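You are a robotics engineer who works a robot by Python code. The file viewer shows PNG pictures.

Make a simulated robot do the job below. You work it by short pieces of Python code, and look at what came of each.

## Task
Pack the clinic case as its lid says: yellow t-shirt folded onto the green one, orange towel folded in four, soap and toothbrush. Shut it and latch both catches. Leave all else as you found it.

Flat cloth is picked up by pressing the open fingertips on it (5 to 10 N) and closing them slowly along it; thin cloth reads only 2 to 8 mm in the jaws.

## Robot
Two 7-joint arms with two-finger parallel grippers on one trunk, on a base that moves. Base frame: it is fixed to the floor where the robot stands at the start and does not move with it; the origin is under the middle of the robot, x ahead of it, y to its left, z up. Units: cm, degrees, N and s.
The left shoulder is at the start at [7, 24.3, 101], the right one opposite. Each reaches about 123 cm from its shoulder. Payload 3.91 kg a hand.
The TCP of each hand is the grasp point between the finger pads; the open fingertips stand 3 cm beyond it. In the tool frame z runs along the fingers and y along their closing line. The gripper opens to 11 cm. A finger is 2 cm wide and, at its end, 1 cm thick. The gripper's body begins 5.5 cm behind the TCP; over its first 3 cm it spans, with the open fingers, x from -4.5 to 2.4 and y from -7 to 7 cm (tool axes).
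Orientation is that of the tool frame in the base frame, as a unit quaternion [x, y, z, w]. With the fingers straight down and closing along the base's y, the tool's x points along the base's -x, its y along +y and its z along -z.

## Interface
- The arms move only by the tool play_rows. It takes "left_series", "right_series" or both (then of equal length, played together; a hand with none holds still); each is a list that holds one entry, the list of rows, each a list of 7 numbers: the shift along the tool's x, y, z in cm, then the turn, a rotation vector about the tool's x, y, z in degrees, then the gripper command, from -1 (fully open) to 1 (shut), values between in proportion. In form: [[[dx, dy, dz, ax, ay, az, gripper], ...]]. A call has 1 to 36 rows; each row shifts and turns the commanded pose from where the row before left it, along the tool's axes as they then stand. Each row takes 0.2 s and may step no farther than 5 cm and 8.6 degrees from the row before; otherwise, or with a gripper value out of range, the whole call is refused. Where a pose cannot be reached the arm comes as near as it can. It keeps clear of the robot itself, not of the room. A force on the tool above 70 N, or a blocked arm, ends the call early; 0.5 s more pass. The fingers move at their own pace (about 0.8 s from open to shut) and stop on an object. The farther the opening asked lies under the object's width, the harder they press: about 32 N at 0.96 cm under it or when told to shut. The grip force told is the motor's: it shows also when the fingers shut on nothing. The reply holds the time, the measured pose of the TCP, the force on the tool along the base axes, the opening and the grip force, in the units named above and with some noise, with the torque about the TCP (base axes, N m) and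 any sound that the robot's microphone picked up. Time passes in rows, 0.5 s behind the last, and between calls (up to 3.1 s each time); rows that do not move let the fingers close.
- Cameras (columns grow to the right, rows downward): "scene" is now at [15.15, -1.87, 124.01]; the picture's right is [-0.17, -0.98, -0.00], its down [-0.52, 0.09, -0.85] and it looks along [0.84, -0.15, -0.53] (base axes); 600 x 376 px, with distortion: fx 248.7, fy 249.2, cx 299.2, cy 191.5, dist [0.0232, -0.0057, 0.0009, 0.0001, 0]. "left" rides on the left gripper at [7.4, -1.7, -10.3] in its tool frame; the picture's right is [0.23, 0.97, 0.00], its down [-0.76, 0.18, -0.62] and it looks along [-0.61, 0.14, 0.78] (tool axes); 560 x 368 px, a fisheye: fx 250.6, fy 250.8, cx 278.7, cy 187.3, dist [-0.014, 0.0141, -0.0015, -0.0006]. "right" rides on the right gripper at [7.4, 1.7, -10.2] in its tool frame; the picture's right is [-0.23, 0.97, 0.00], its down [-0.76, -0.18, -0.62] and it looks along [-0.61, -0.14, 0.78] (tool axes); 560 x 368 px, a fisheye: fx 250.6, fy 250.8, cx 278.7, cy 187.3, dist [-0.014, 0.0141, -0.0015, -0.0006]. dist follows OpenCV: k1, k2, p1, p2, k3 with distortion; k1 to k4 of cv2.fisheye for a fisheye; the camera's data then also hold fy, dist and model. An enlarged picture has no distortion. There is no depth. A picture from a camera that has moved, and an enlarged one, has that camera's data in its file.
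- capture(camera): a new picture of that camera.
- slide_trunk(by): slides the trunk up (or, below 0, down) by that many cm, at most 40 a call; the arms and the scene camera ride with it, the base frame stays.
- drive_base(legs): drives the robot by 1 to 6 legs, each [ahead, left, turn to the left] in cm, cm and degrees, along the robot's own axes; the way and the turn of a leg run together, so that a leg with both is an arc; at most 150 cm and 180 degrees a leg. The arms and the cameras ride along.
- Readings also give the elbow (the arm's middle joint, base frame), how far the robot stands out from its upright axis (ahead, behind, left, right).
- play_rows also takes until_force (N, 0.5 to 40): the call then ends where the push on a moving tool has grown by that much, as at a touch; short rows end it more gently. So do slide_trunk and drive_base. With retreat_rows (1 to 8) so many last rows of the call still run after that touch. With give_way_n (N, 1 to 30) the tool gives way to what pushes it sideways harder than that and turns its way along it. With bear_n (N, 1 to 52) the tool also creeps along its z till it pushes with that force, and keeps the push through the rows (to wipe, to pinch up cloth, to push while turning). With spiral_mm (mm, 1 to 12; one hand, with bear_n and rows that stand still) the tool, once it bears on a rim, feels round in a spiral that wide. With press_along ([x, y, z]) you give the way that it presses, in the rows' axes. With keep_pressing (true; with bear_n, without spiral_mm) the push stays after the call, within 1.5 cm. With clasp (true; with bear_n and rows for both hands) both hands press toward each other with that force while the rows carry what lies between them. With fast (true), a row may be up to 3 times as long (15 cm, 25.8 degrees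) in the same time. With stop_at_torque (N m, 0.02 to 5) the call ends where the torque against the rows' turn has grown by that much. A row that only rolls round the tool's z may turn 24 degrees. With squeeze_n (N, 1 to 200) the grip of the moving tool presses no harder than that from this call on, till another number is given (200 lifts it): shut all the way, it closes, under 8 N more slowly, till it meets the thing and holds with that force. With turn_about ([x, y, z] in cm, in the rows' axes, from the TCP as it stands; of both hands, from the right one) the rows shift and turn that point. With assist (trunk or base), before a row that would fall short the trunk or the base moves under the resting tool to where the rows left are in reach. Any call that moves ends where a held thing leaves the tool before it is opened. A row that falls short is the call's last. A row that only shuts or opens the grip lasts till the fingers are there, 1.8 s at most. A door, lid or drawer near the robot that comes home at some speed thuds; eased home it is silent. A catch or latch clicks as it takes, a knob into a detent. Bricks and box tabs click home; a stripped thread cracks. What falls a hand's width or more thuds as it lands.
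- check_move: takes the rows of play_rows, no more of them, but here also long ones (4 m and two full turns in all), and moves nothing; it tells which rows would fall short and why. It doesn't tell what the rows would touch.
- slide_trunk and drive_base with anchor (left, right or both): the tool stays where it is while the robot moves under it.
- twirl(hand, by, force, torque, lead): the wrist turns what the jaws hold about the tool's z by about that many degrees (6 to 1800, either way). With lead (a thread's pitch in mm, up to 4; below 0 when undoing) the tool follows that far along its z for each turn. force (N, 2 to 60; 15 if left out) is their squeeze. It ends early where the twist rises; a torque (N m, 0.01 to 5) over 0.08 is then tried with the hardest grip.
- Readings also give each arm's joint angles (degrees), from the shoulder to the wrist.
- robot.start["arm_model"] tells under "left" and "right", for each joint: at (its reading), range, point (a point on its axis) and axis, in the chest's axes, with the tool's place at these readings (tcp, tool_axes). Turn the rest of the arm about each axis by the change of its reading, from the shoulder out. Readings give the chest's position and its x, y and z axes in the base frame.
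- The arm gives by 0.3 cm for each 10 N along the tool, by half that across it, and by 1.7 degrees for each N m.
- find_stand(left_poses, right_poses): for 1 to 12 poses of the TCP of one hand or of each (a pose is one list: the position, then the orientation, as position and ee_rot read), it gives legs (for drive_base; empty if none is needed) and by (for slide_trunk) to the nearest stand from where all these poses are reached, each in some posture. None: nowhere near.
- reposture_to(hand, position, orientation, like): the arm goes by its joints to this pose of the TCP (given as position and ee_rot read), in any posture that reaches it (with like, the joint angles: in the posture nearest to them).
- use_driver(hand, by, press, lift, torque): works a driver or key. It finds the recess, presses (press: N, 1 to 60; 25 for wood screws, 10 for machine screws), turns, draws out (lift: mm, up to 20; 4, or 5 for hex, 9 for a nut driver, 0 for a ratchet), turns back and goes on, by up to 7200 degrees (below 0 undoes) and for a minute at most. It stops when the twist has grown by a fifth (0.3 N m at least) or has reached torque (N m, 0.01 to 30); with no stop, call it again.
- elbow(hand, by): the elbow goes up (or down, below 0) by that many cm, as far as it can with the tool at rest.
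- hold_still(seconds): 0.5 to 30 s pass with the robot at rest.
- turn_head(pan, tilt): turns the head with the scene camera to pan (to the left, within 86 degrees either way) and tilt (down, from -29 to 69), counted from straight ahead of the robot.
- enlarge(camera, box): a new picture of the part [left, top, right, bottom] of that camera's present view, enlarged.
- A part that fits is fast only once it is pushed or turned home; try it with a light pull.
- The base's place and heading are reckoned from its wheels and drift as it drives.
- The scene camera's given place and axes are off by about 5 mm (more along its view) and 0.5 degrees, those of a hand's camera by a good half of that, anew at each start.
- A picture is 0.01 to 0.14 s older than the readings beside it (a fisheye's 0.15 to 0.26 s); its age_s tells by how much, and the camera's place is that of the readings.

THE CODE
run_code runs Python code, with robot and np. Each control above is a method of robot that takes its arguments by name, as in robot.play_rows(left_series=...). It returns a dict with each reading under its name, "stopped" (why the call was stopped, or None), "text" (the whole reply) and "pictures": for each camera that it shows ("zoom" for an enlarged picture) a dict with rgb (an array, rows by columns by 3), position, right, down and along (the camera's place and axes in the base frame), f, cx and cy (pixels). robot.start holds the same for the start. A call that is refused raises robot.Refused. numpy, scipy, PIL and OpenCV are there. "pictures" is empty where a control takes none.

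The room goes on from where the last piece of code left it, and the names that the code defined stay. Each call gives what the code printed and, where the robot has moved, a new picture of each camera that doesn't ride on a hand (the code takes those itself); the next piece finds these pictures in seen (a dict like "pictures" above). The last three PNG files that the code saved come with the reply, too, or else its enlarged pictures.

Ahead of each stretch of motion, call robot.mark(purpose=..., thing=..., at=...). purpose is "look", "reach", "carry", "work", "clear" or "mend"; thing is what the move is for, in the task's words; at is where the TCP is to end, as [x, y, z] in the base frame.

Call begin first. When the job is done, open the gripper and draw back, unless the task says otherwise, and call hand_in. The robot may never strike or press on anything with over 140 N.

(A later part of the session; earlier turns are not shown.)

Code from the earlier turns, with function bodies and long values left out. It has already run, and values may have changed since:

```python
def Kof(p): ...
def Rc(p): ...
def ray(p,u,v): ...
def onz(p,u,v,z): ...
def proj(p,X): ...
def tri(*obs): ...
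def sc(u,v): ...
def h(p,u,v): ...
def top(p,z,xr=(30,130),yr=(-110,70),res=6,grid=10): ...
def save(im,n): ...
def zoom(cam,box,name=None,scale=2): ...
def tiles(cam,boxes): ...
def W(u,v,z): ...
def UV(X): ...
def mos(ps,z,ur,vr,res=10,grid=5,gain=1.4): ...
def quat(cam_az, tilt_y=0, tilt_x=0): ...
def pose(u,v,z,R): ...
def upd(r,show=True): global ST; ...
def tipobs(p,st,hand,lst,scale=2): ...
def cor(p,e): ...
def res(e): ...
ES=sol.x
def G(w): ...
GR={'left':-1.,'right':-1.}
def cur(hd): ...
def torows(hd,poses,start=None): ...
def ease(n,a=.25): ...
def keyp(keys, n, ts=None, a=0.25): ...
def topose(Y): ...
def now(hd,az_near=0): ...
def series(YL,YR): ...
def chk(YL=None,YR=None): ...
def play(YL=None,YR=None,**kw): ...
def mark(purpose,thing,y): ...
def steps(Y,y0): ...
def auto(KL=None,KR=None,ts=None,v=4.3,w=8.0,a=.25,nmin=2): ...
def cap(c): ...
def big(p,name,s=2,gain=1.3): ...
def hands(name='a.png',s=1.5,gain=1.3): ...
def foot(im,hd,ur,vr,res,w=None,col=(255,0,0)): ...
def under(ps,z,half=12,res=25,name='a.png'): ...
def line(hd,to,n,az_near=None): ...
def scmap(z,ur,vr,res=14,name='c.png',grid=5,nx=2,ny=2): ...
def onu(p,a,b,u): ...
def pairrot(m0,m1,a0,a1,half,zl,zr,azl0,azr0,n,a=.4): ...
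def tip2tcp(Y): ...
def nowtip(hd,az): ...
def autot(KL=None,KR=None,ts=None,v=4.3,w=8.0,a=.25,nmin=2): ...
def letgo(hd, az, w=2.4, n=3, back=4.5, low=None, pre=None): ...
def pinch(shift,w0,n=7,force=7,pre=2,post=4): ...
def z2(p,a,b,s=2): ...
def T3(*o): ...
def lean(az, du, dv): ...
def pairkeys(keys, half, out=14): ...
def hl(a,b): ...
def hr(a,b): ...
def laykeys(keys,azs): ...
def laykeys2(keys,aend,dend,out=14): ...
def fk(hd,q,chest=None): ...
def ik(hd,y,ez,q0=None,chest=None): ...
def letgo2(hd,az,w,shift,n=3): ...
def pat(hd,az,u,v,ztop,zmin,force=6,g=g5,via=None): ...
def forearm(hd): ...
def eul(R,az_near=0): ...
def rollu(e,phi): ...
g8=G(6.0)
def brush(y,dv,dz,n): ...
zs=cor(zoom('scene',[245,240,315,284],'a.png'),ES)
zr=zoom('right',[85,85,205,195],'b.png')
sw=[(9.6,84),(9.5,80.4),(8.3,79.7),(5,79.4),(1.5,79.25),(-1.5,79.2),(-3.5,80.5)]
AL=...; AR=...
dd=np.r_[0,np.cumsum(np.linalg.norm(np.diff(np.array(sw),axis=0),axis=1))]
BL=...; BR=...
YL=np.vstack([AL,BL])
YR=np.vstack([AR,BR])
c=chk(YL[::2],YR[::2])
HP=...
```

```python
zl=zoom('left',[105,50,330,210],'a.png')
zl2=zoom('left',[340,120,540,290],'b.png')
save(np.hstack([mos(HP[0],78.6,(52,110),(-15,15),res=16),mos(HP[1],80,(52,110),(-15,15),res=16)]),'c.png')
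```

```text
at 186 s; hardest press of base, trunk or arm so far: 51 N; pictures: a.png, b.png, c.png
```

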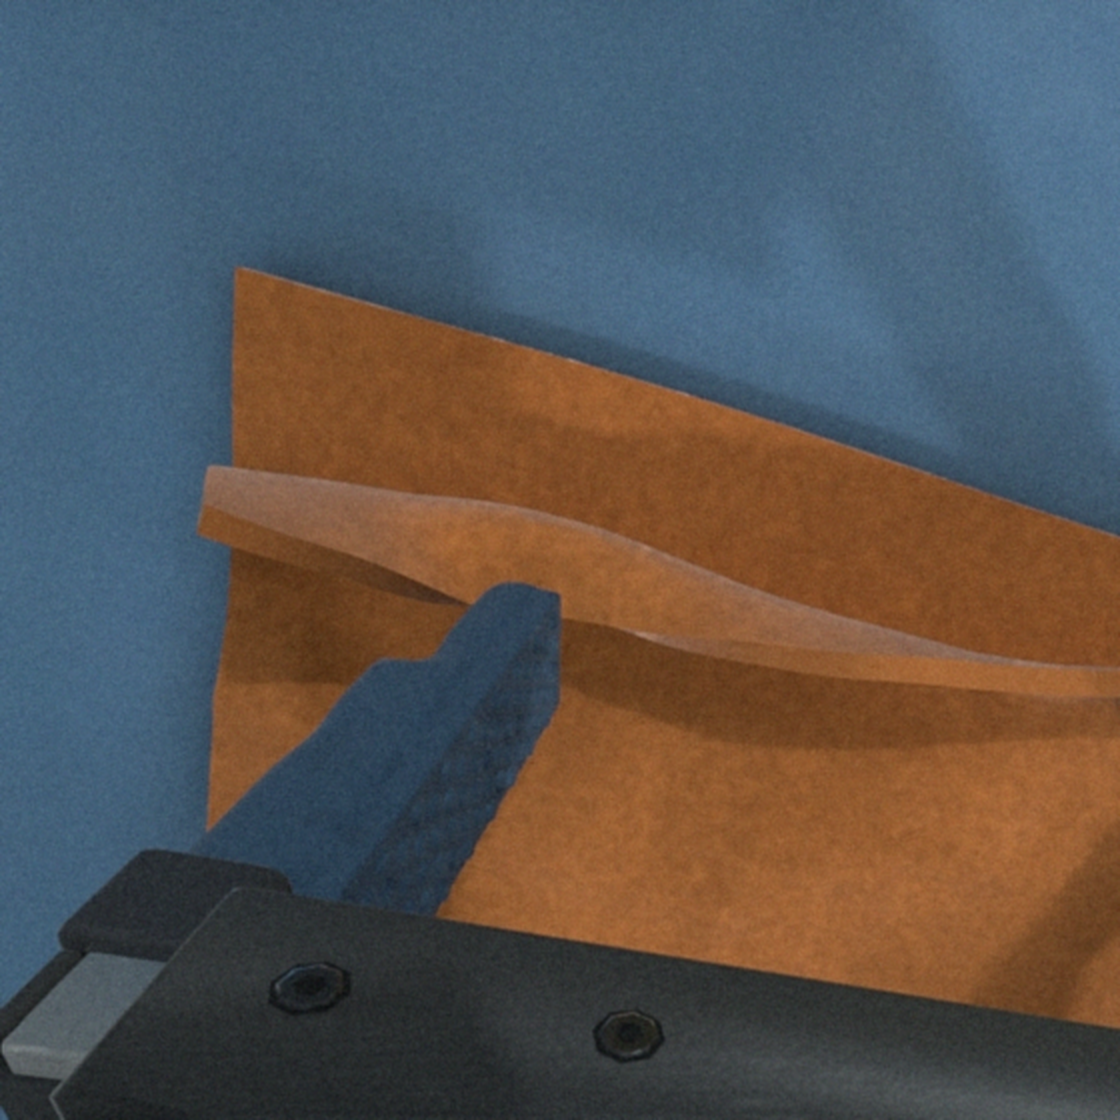

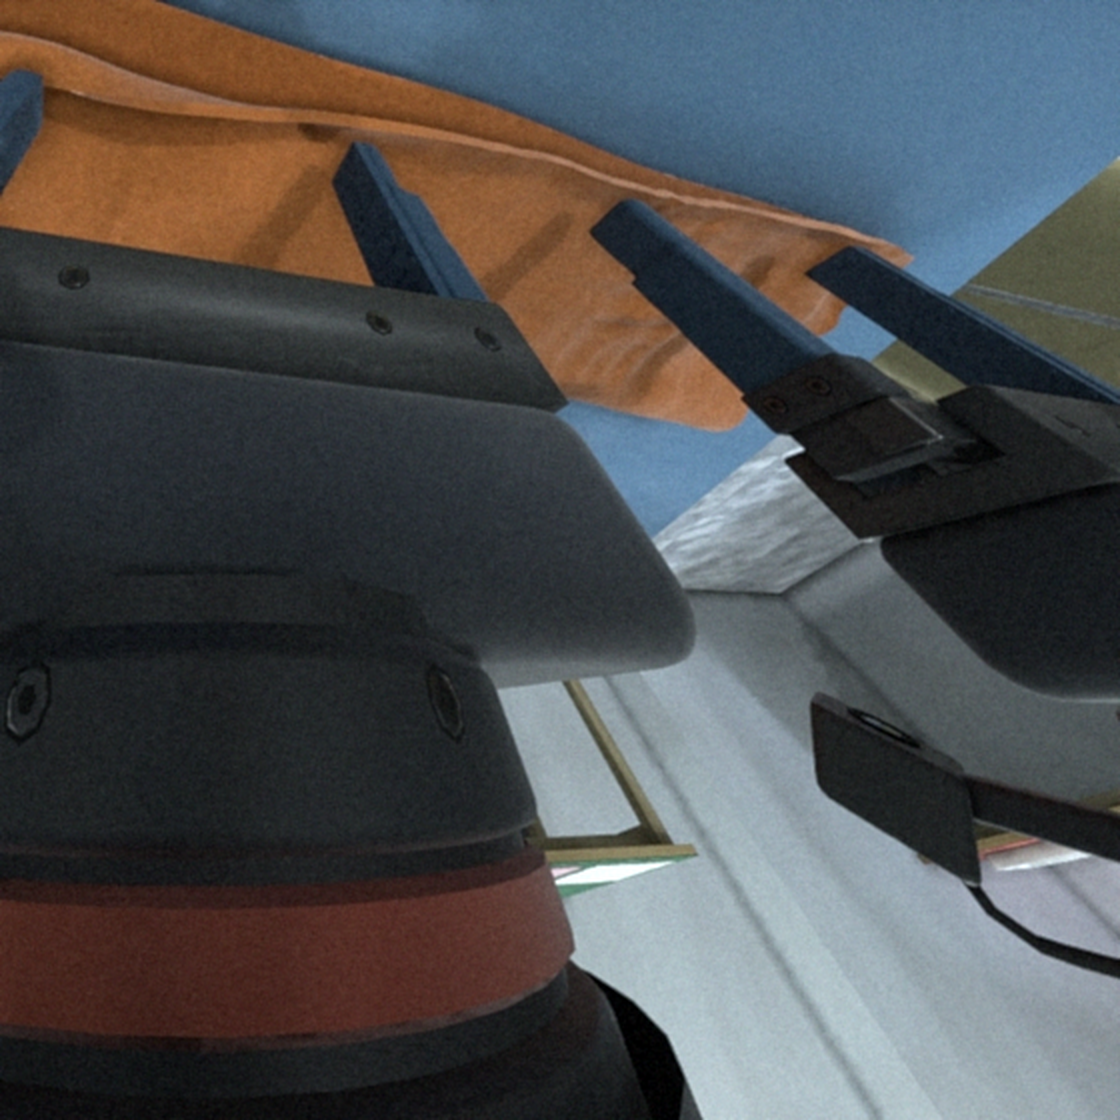

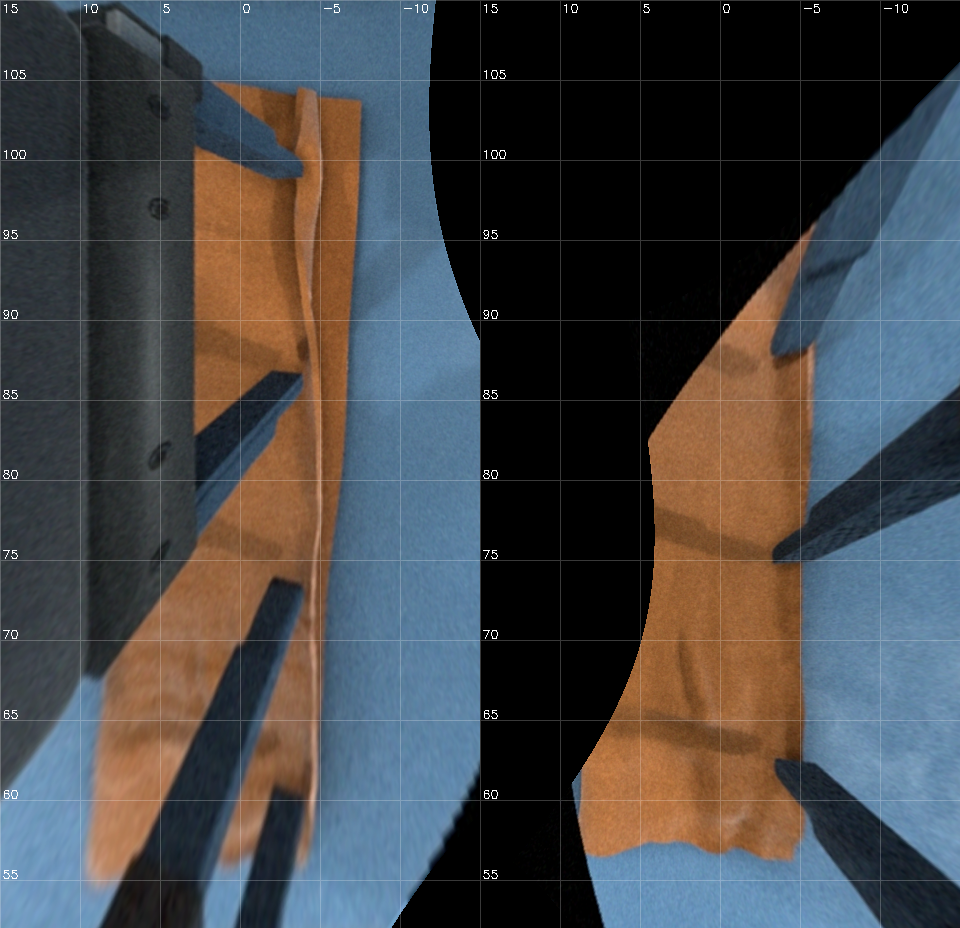

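```python
g9=G(1.6)
def spread(hd,dv,w0,w1,n=8,force=4,pre=3,post=2):
    p,R=cur(hd); D=R.inv().apply(W(0,dv,0))/n
    rows=[[0,0,0,0,0,0,G(w0)]]*pre+[[float(D[0]),float(D[1]),float(D[2]),0,0,0,G(w)] for w in np.linspace(w0,w1,n+1)[1:]]+[[0,0,0,0,0,0,G(w1)]]*post
    GR[hd]=G(w1); return upd(robot.play_rows(**{hd+'_series':[rows]},bear_n=force))
KL=[nowtip('left',-90),[94,-2.5,85]+lean(-75,0,9)+[-1],[100.5,-.4,84.5]+lean(-10,-4,1)+[g9],[101.2,-.5,79.4]+lean(-3,-5,0)+[g9]]
KR=[nowtip('right',90),[69,-3,85]+lean(90,0,9)+[-1],[69,-1,90]+lean(90,0,0)+[g8],[69,-1,90]+lean(90,0,0)+[g8]]
YL,YR=autot(KL,KR,ts=[0,.2,.74,1],v=3,w=8.3,a=.2)
c=chk(YL,YR)
if 'every row' in c['text']:
    mark('mend','orange towel',YL[-1])
    r=play(YL,YR)
    big(cap('left'),'a.png',1)
    r=spread('left',-2.8,1.6,7.2)
    big(cap('left'),'b.png')
```

```text
left_series 22 max step 1.36 8.22
right_series 22 max step 1.16 1.21
every row is in reach
left_series 22 max step 1.36 8.22
right_series 22 max step 1.16 1.21
t 190.7 stopped: None
  left uvz [100.97  -0.43  82.34] F [-0.19  0.06  0.1 ] w 1.59 gf 0.1 q [72.2, 21.7, -89.0, 81.0, -110.4, 79.3, 58.6] elb [ 70.89  40.72 110.2 ]
  right uvz [69.04 -0.95 92.98] F [ 0.19 -0.06 -0.2 ] w 5.94 gf 0.0 q [104.2, 25.6, -121.8, 126.5, -95.5, 62.5, 8.8] elb [ 70.48 -44.82 136.3 ]
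   left joints allow a turn about the tool's z of: [230.0, -120.0] | right joints allow a turn about the tool's z of: [160.0, -180.0] | robot x, y, heading: [13.59, 4.94, 18.2] | hardest press of base, trunk or arm so far: 51 N | stops so far: 1
t 193.5 stopped: None
  left uvz [101.08  -3.24  81.78] F [-0.09  1.61  4.1 ] w 7.16 gf 0.0 q [72.0, 18.8, -89.2, 78.7, -110.8, 79.5, 59.1] elb [ 71.48  38.09 109.8 ]
  right uvz [69.04 -0.96 92.98] F [ 0.19 -0.06 -0.1 ] w 5.94 gf 0.1 q [104.2, 25.6, -121.8, 126.5, -95.4, 62.5, 8.7] elb [ 70.48 -44.82 136.3 ]
   left joints allow a turn about the tool's z of: [230.0, -120.0] | robot x, y, heading: [13.59, 4.94, 18.2] | hardest press of base, trunk or arm so far: 51 N | stops so far: 1
at 194 s; hardest press of base, trunk or arm so far: 51 N; pictures: scene, a.png, b.png
```

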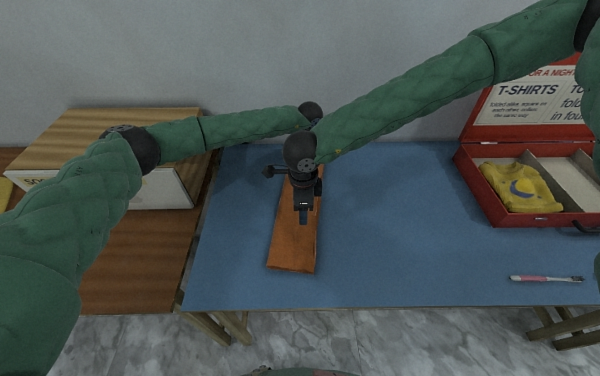

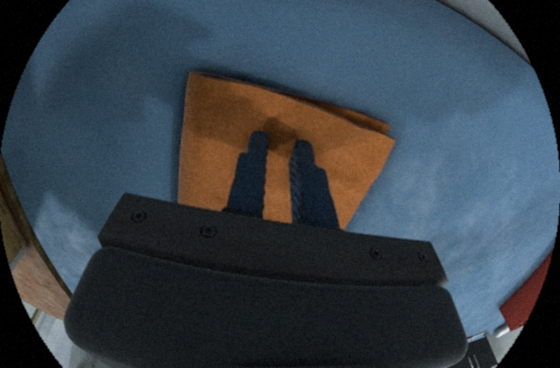

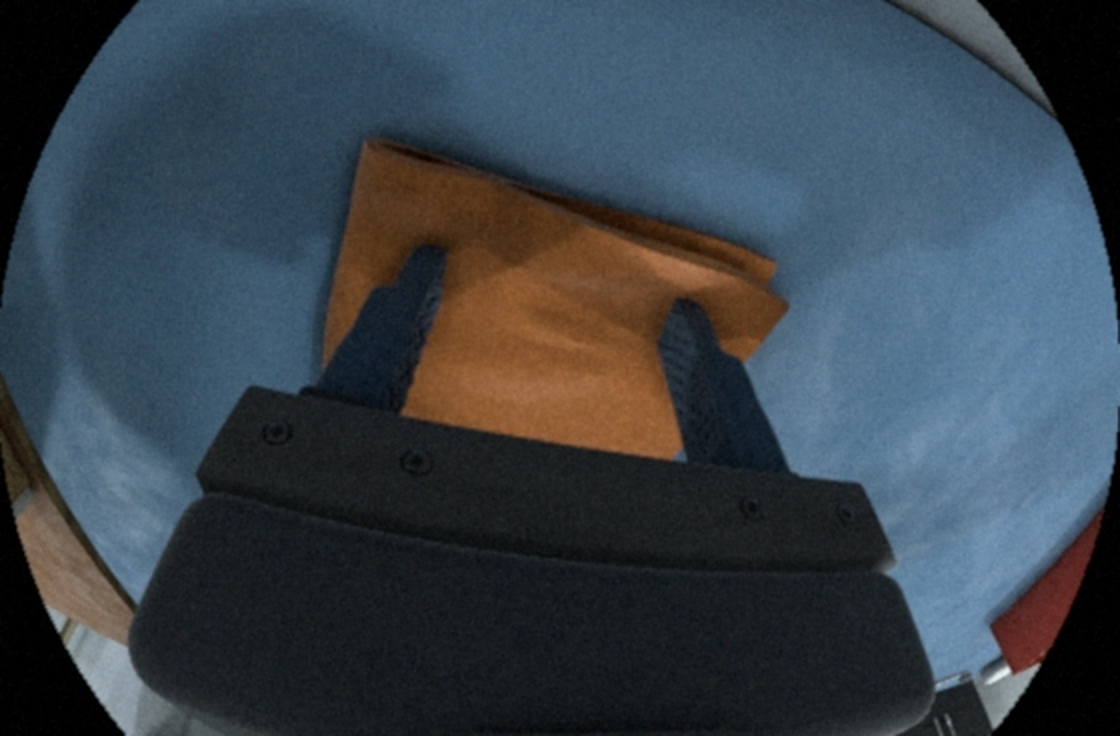

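```python
g10=G(7.2)
YL,YR=autot([nowtip('left',0),[100,-2.5,86]+lean(0,-6,0)+[g10],[92,20,108]+lean(0,-8,0)+[g10]],[nowtip('right',90),[72,-.5,91.5]+lean(89,0,0)+[g8],[79,1,93]+lean(87,0,0)+[g8]],ts=[0,.25,1],v=4.2,a=.25)
mark('clear','orange towel',YL[-1])
r=play(YL,YR)
HP=hands('b.png')
ps=scmap(79,(50,110),(-15,15),res=16,name='a.png')
save(np.hstack([mos(ps,79,(50,110),(-15,15),res=16),mos(HP[0],79,(50,110),(-15,15),res=16),mos(HP[1],79,(50,110),(-15,15),res=16)]),'a.png')
```

```text
left_series 16 max step 4.07 0.97
right_series 16 max step 1.0 0.31
t 197.9 stopped: None
  left uvz [ 91.59  20.14 110.82] F [ 0.06 -0.13  0.1 ] w 7.21 gf 0.0 q [85.2, 47.5, -78.6, 109.3, -98.1, 94.3, 60.6] elb [ 60.86  61.71 123.2 ]
  right uvz [79.03  0.99 96.03] F [0. 0. 0.] w 5.94 gf 0.0 q [105.2, 24.6, -118.8, 114.7, -86.8, 64.0, -1.0] elb [ 70.58 -43.91 137.2 ]
   left joints allow a turn about the tool's z of: [230.0, -110.0] | right joints allow a turn about the tool's z of: [180.0, -170.0] | robot x, y, heading: [13.59, 4.94, 18.2] | hardest press of base, trunk or arm so far: 51 N | stops so far: 1
at 198 s; hardest press of base, trunk or arm so far: 51 N; pictures: scene, b.png, a.png
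```

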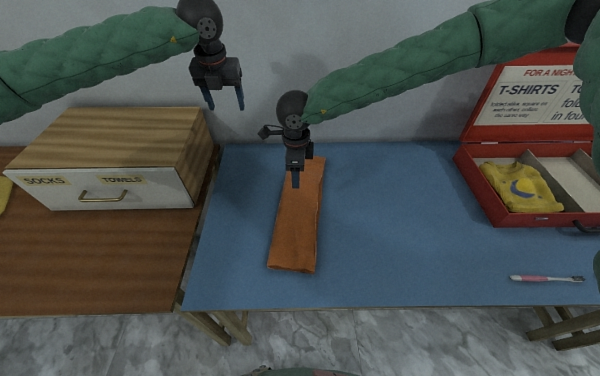

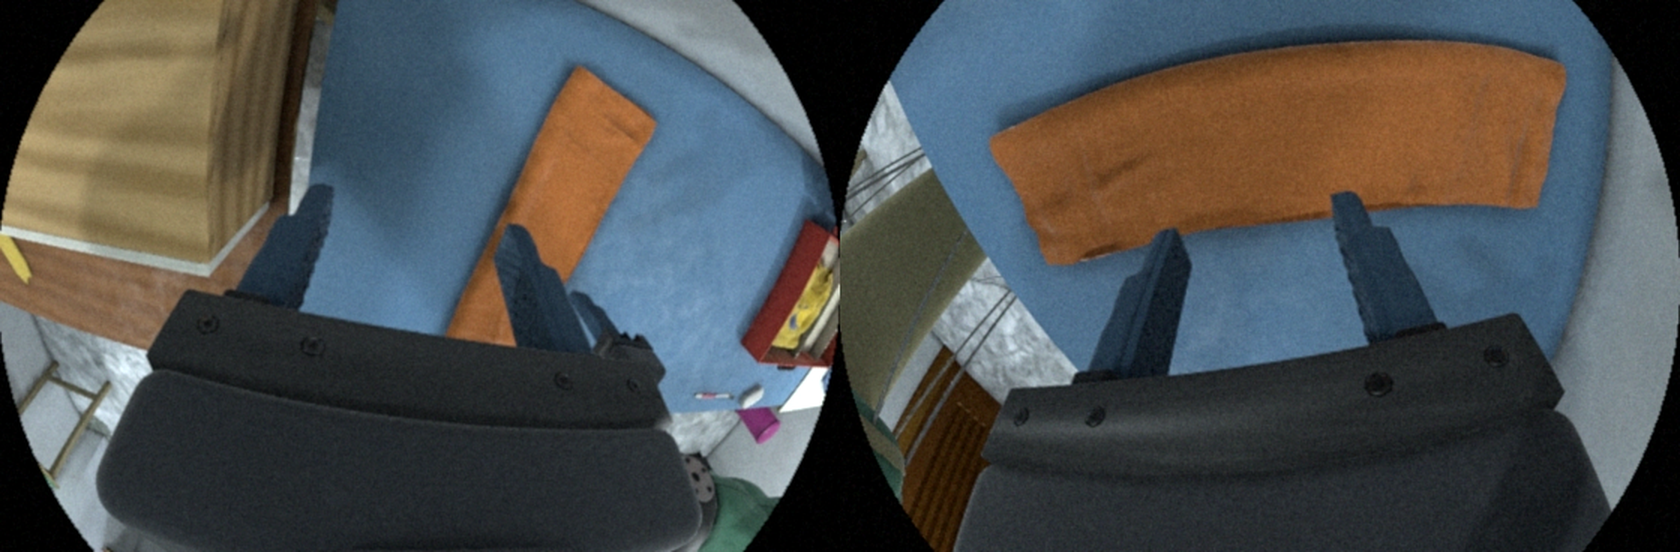

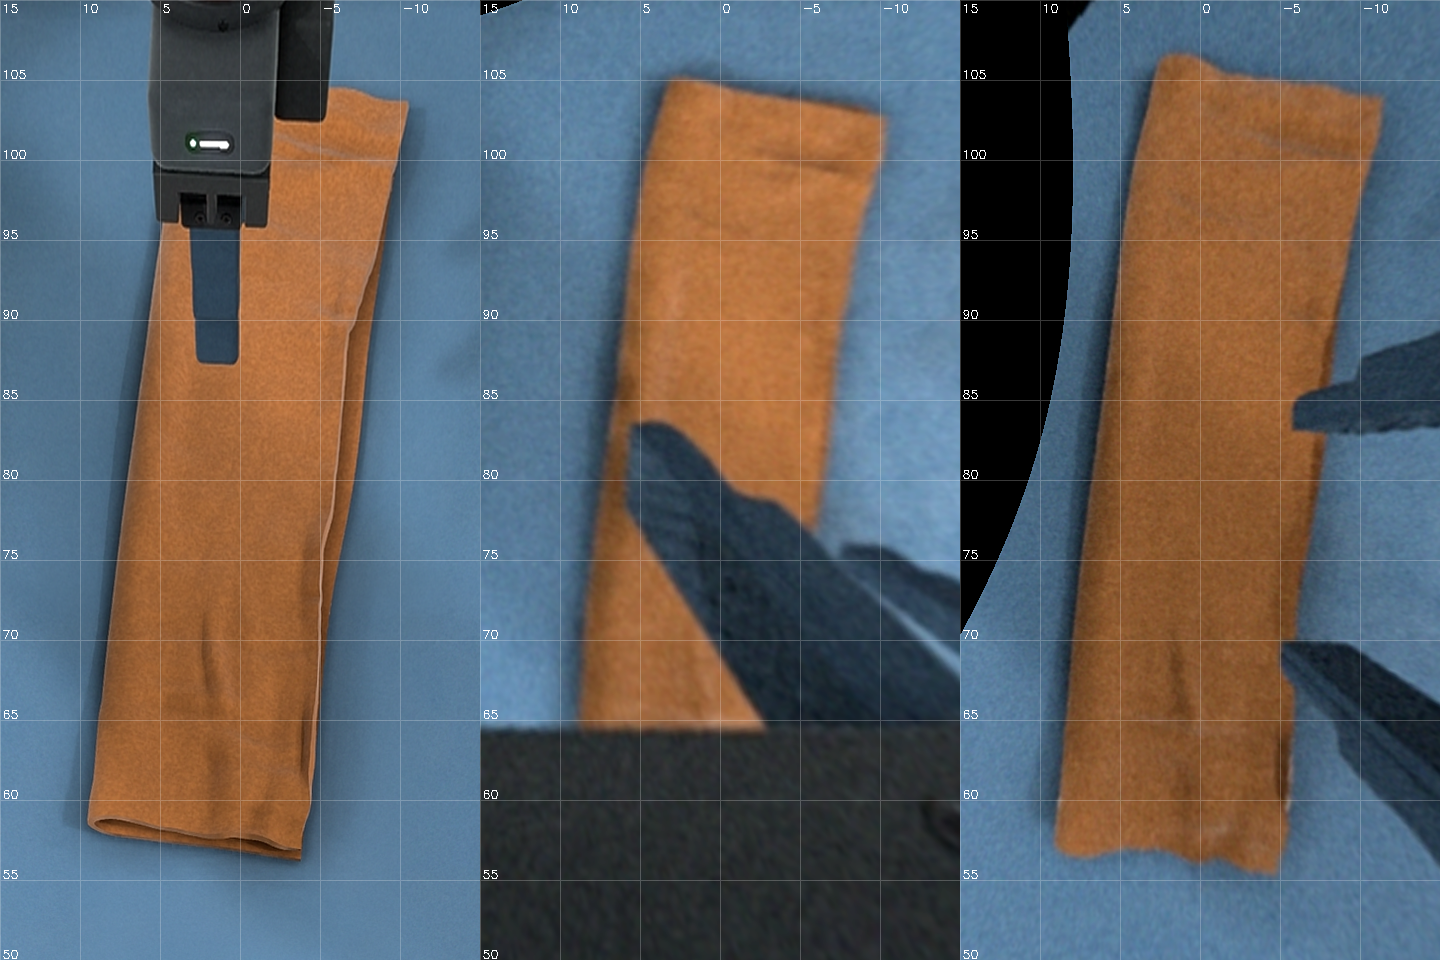

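```python
g11=G(6.6)
_,YR=autot(None,[nowtip('right',87),[80.75,.3,84,82.2,0,0,g11],[80.75,.3,79.2,82.2,0,0,g11]],ts=[0,.6,1],v=2.4,a=.35)
mark('reach','orange towel',YR[-1])
r=play(None,YR)
mark('work','orange towel',[80.75,.3,81.7])
r=pinch({'right':(0,0)},6.6,n=11,force=9,pre=3,post=5)
big(cap('right'),'b.png')
zs=zoom('scene',[245,150,345,280],'a.png')
```

```text
right_series 9 max step 2.38 1.4
t 200.1 stopped: None
  left uvz [ 91.59  20.16 110.77] F [-0.13 -0.06 -0.1 ] w 7.21 gf 0.0 q [84.9, 47.6, -78.7, 109.4, -98.4, 94.1, 60.7] elb [ 60.86  61.71 123.4 ]
  right uvz [80.72  0.34 82.22] F [0. 0. 0.] w 6.43 gf 0.1 q [95.5, 21.6, -124.4, 107.5, -95.8, 57.7, 3.9] elb [ 72.71 -41.35 129.  ]
   right joints allow a turn about the tool's z of: [170.0, -170.0] | robot x, y, heading: [13.59, 4.94, 18.2] | hardest press of base, trunk or arm so far: 51 N | stops so far: 1
t 206.5 stopped: None
  left uvz [ 91.58  20.14 110.78] F [-0.03 -0.09 -0.1 ] w 7.21 gf 0.1 q [84.9, 47.5, -78.8, 109.3, -98.4, 94.0, 60.6] elb [ 60.83  61.62 123.4 ]
  right uvz [80.74  0.38 81.63] F [-0.03 -0.09  9.1 ] w 0.97 gf 31.2 q [94.8, 21.6, -124.2, 107.0, -96.0, 57.6, 3.5] elb [ 72.8  -41.38 128.3 ]
   right joints allow a turn about the tool's z of: [170.0, -170.0] | robot x, y, heading: [13.59, 4.94, 18.2] | hardest press of base, trunk or arm so far: 51 N | stops so far: 1
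at 207 s; hardest press of base, trunk or arm so far: 51 N; pictures: scene, b.png, a.png
```

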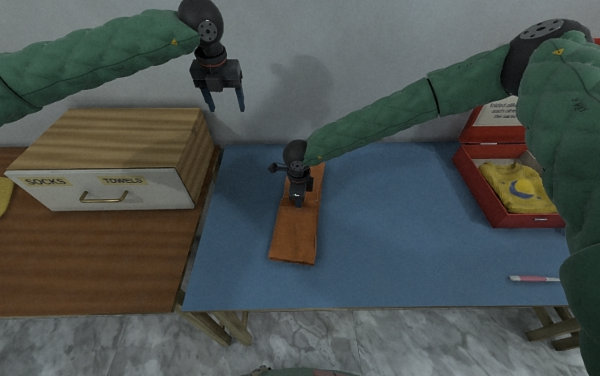

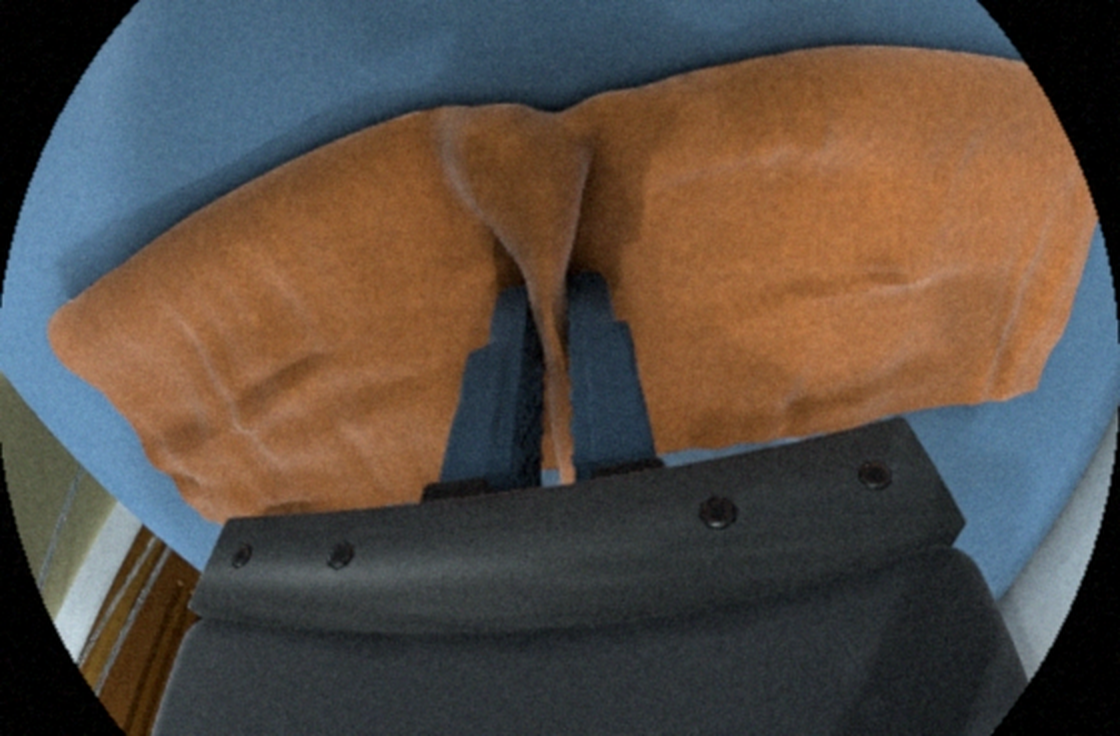

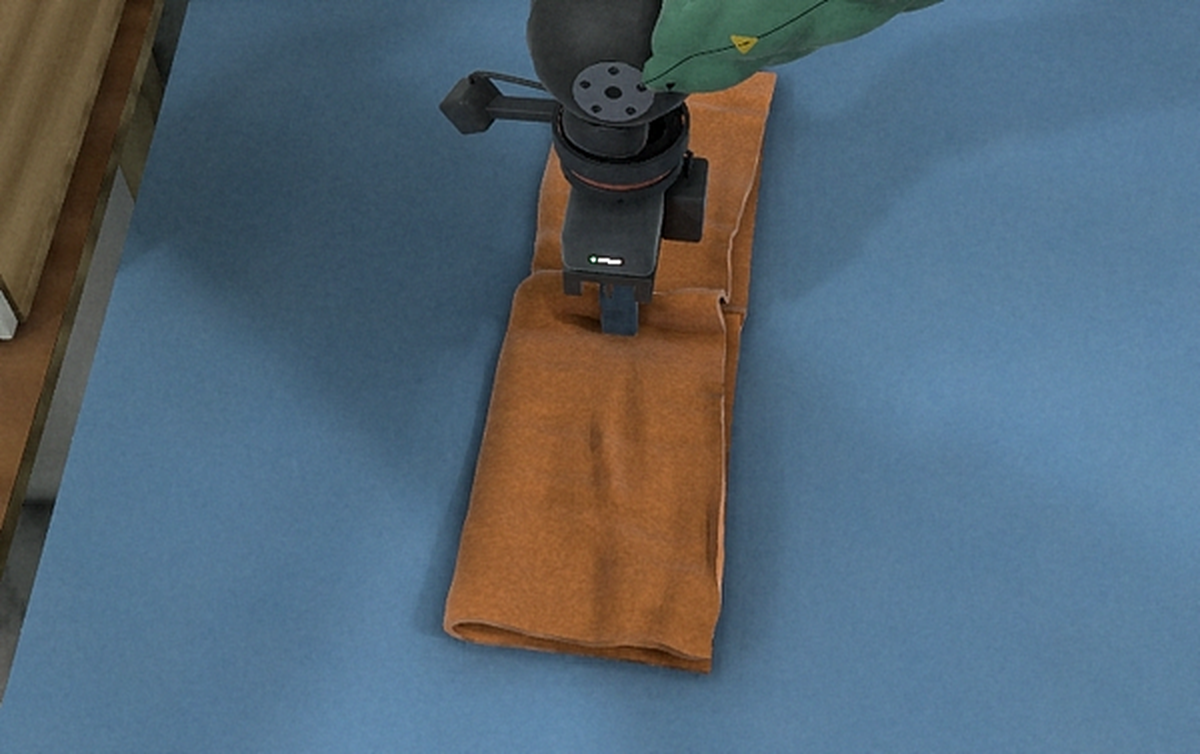

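```python
_,YR=autot(None,[nowtip('right',82),[80.75,.3,92,82.5,0,0,1],[80.5,0,102,85,0,0,1],[79,-6,110,90,0,0,1]],ts=[0,.4,.7,1],v=2.8)
mark('work','orange towel',YR[-1])
r=play(None,YR)
HP=hands('b.png')
zs=cor(zoom('scene',[255,110,385,230],'a.png'),ES)
```

```text
right_series 16 max step 2.72 1.28
t 210.1 stopped: None
  left uvz [ 91.61  20.13 110.77] F [-0.03 -0.09  0.  ] w 7.21 gf 0.1 q [84.8, 47.6, -78.8, 109.3, -98.4, 94.0, 60.5] elb [ 60.77  61.74 123.4 ]
  right uvz [ 78.89  -6.08 112.68] F [ 0.13  0.06 -0.6 ] w 0.95 gf 30.4 q [115.6, 35.2, -112.2, 119.0, -75.2, 74.2, -12.1] elb [ 63.63 -52.65 144.8 ]
   right joints allow a turn about the tool's z of: [200.0, -160.0] | robot x, y, heading: [13.59, 4.94, 18.2] | hardest press of base, trunk or arm so far: 51 N | stops so far: 1
at 211 s; hardest press of base, trunk or arm so far: 51 N; pictures: scene, b.png, a.png
```

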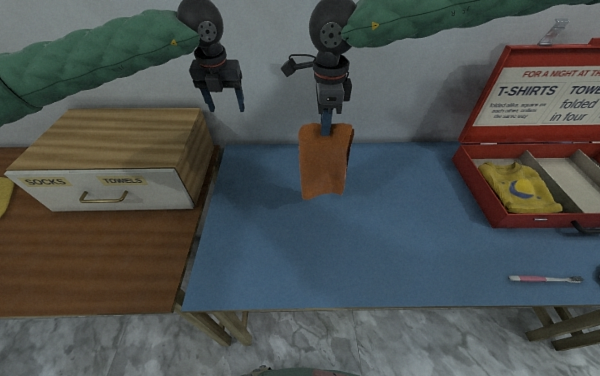

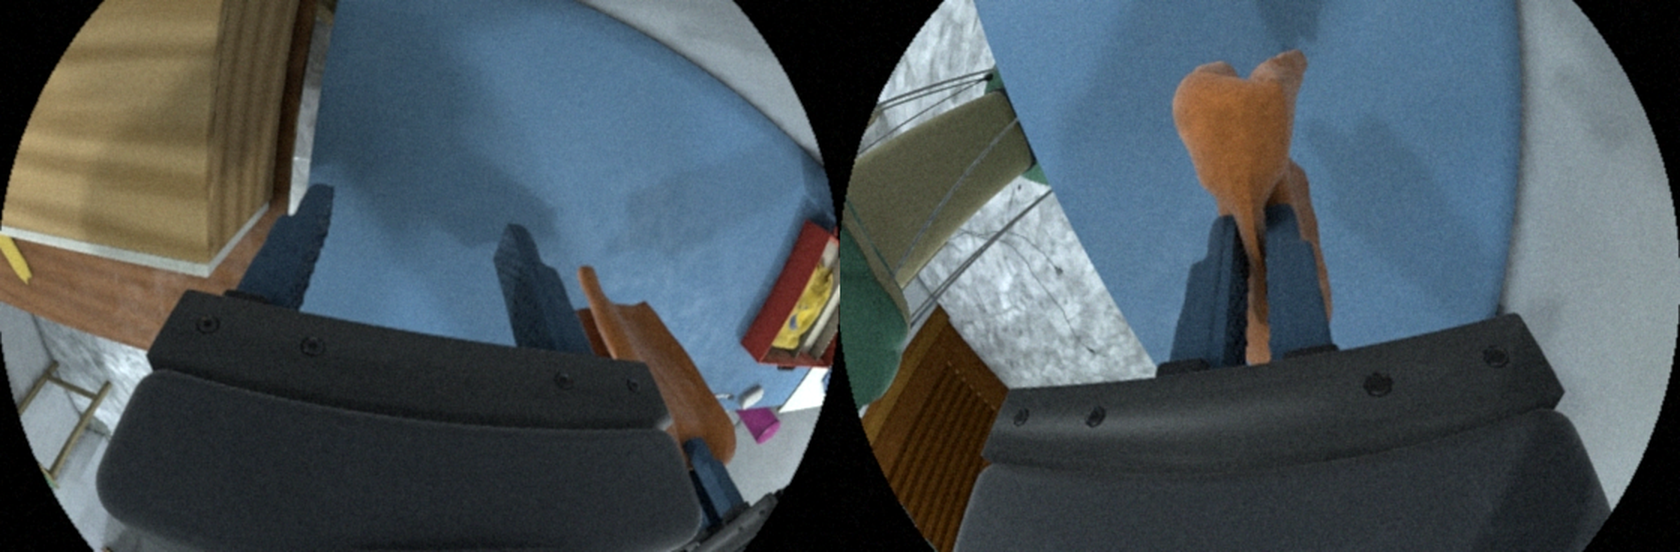

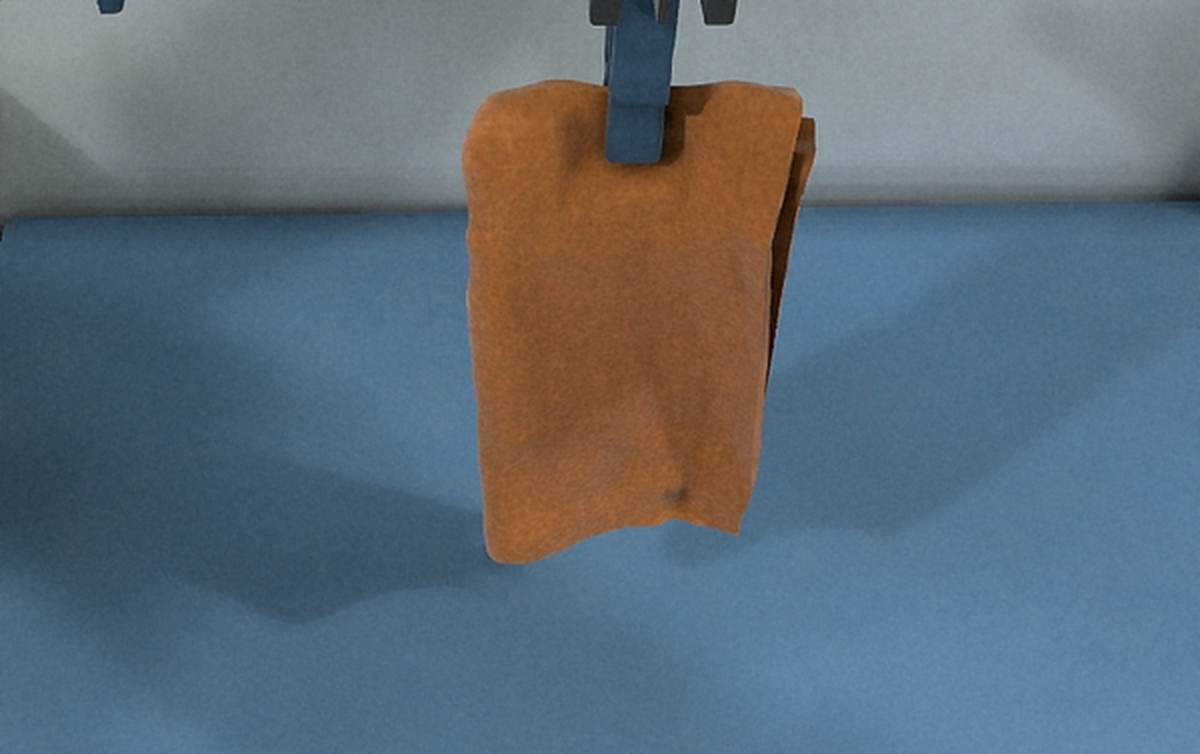

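```python
print('near half fold corner',T3(z2(zs,505,562),hr(1215,64)))
print('far half fold corner',T3(hl(585,268),hr(1298,52)))
print('near half open corner',onu(*z2(zs,740,533),78),onu(*z2(zs,740,533),80))
mark('carry','orange towel',[79,-94,112.7])
r=upd(robot.drive_base(legs=[[0.3,-87,0.3]]))
HP=hands('b.png')
ps=scmap(85.5,(45,112),(-125,-55),res=14,name='a.png')
```

```text
near half fold corner (array([76.07, -1.27, 87.27]), [0.25, 0.25])
far half fold corner (array([83.6 , -1.61, 88.15]), [0.06, 0.06])
near half open corner [ 78.   -13.09  87.03] [ 80.   -13.65  84.58]
t 216.0 stopped: None
  left uvz [ 91.58 -65.89 110.74] F [-0.16  0.16  0.  ] w 7.21 gf 0.0 q [84.8, 47.6, -78.7, 109.3, -98.3, 93.9, 60.5] elb [ 60.07 -24.97 123.3 ]
  right uvz [ 79.34 -92.29 112.69] F [ 0.22  0.03 -0.7 ] w 0.95 gf 30.8 q [115.5, 35.2, -112.2, 119.0, -75.1, 74.3, -12.4] elb [  64.81 -139.14  144.8 ]
   robot x, y, heading: [41.59, -77.89, 19.7] | hardest press of base, trunk or arm so far: 51 N | stops so far: 1
at 217 s; hardest press of base, trunk or arm so far: 51 N; pictures: scene, b.png, a.png
```

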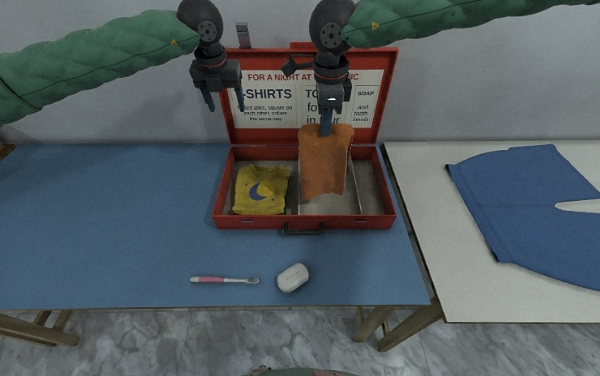

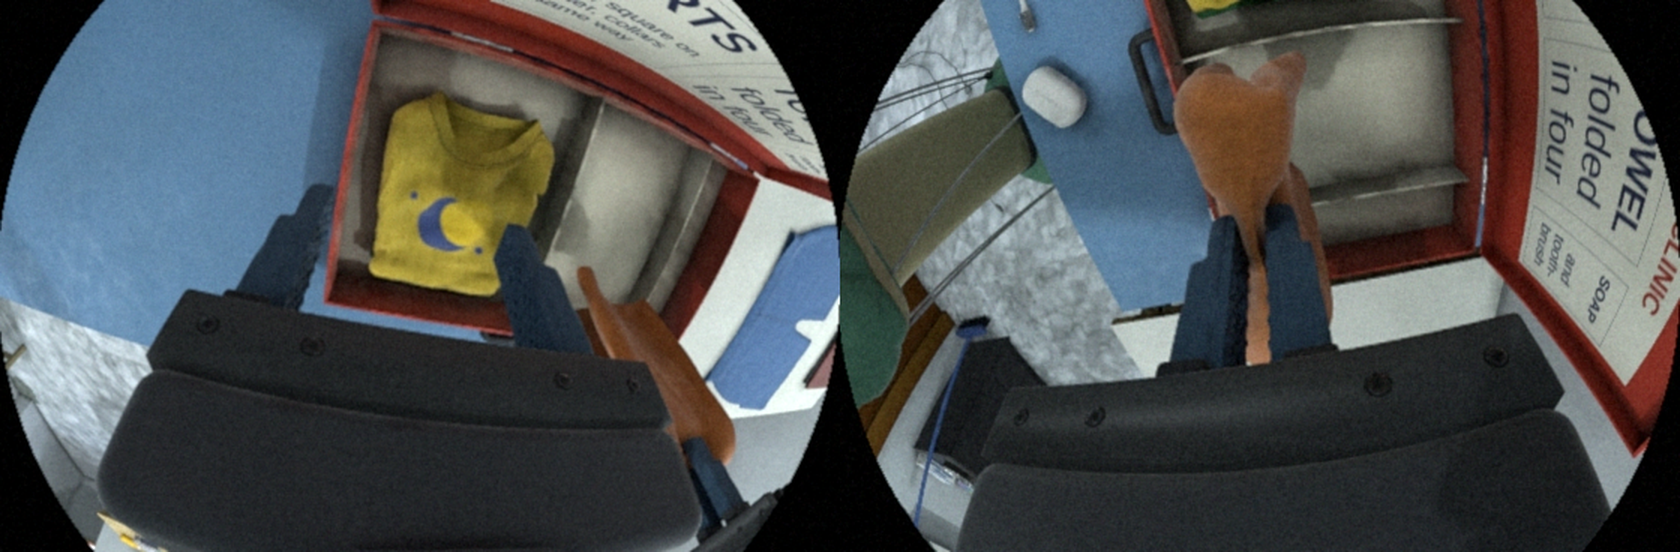

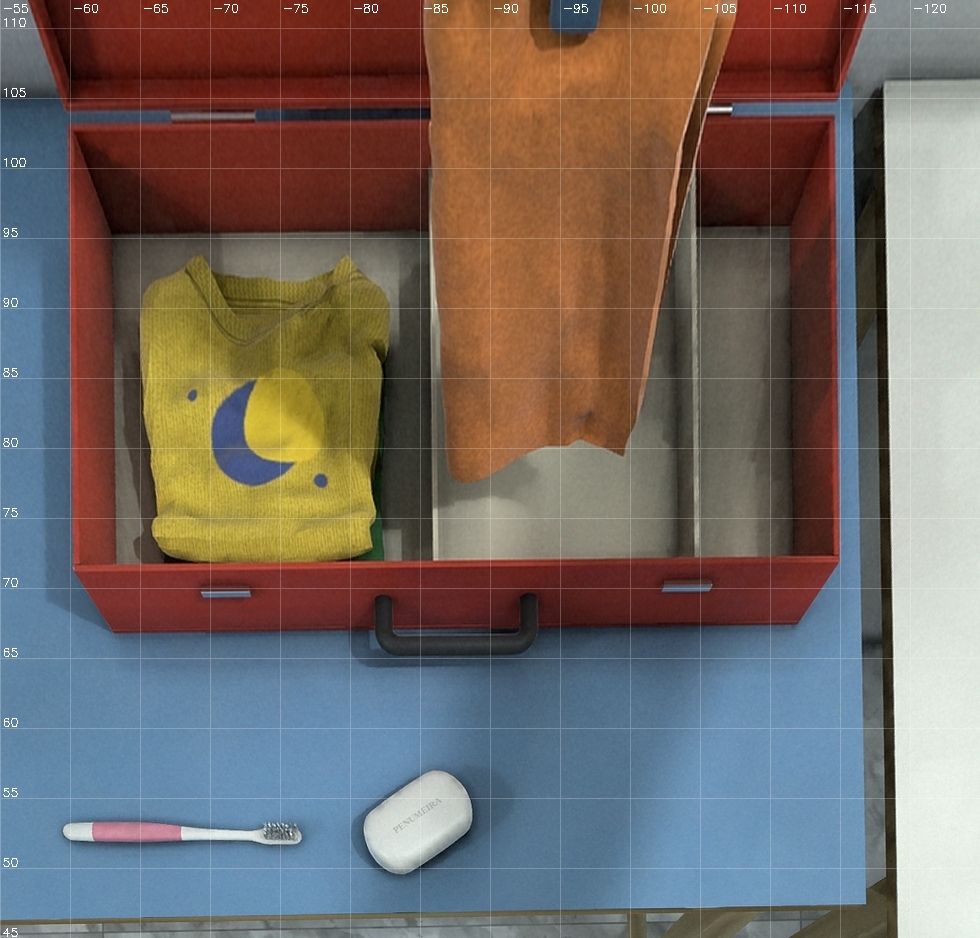

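```python
TH=np.radians(18.6+0.68); EU=np.array([np.cos(TH),np.sin(TH),0]); EV=np.array([-np.sin(TH),np.cos(TH),0])
save(mos(ps,85.5,(45,112),(-125,-55),res=14),'c.png')
VT=-96.3
print(np.array(nowtip('right',90)))
K=[nowtip('right',90)]+[[u,VT,z]+lean(90,du,0)+[1] for u,z,du in [(90,110,-10),(93.5,106.5,-14),(95.5,103,-17),(100,101.8,-20)]]
_,YR=autot(None,K,ts=[0,.42,.64,.82,1],v=2.2,a=.3)
c=chk(None,YR)
if 'every row' in c['text']:
    mark('carry','orange towel',YR[-1])
    r=play(None,YR)
    HP=hands('b.png')
    zs=cor(zoom('scene',[275,100,395,225],'a.png'),ES)
```

```text
[ 78.23 -93.22 109.69  90.35  -0.07   0.09   1.  ]
right_series 17 max step 2.18 1.84
every row is in reach
right_series 17 max step 2.18 1.84
t 221.7 stopped: None
  left uvz [ 90.79 -67.03 110.75] F [-0.09  0.03 -0.1 ] w 7.21 gf 0.0 q [84.8, 47.6, -78.7, 109.4, -98.4, 93.9, 60.6] elb [ 59.71 -25.55 123.4 ]
  right uvz [ 98.98 -96.48 104.61] F [ 0.35  0.41 -0.6 ] w 0.92 gf 30.2 q [108.3, 31.8, -117.7, 101.1, -98.4, 61.9, -18.0] elb [  66.73 -137.23  139.6 ]
   right joints allow a turn about the tool's z of: [190.0, -150.0] | robot x, y, heading: [41.58, -77.87, 19.7] | hardest press of base, trunk or arm so far: 51 N | stops so far: 1
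at 223 s; hardest press of base, trunk or arm so far: 51 N; pictures: scene, c.png, b.png, a.png
```

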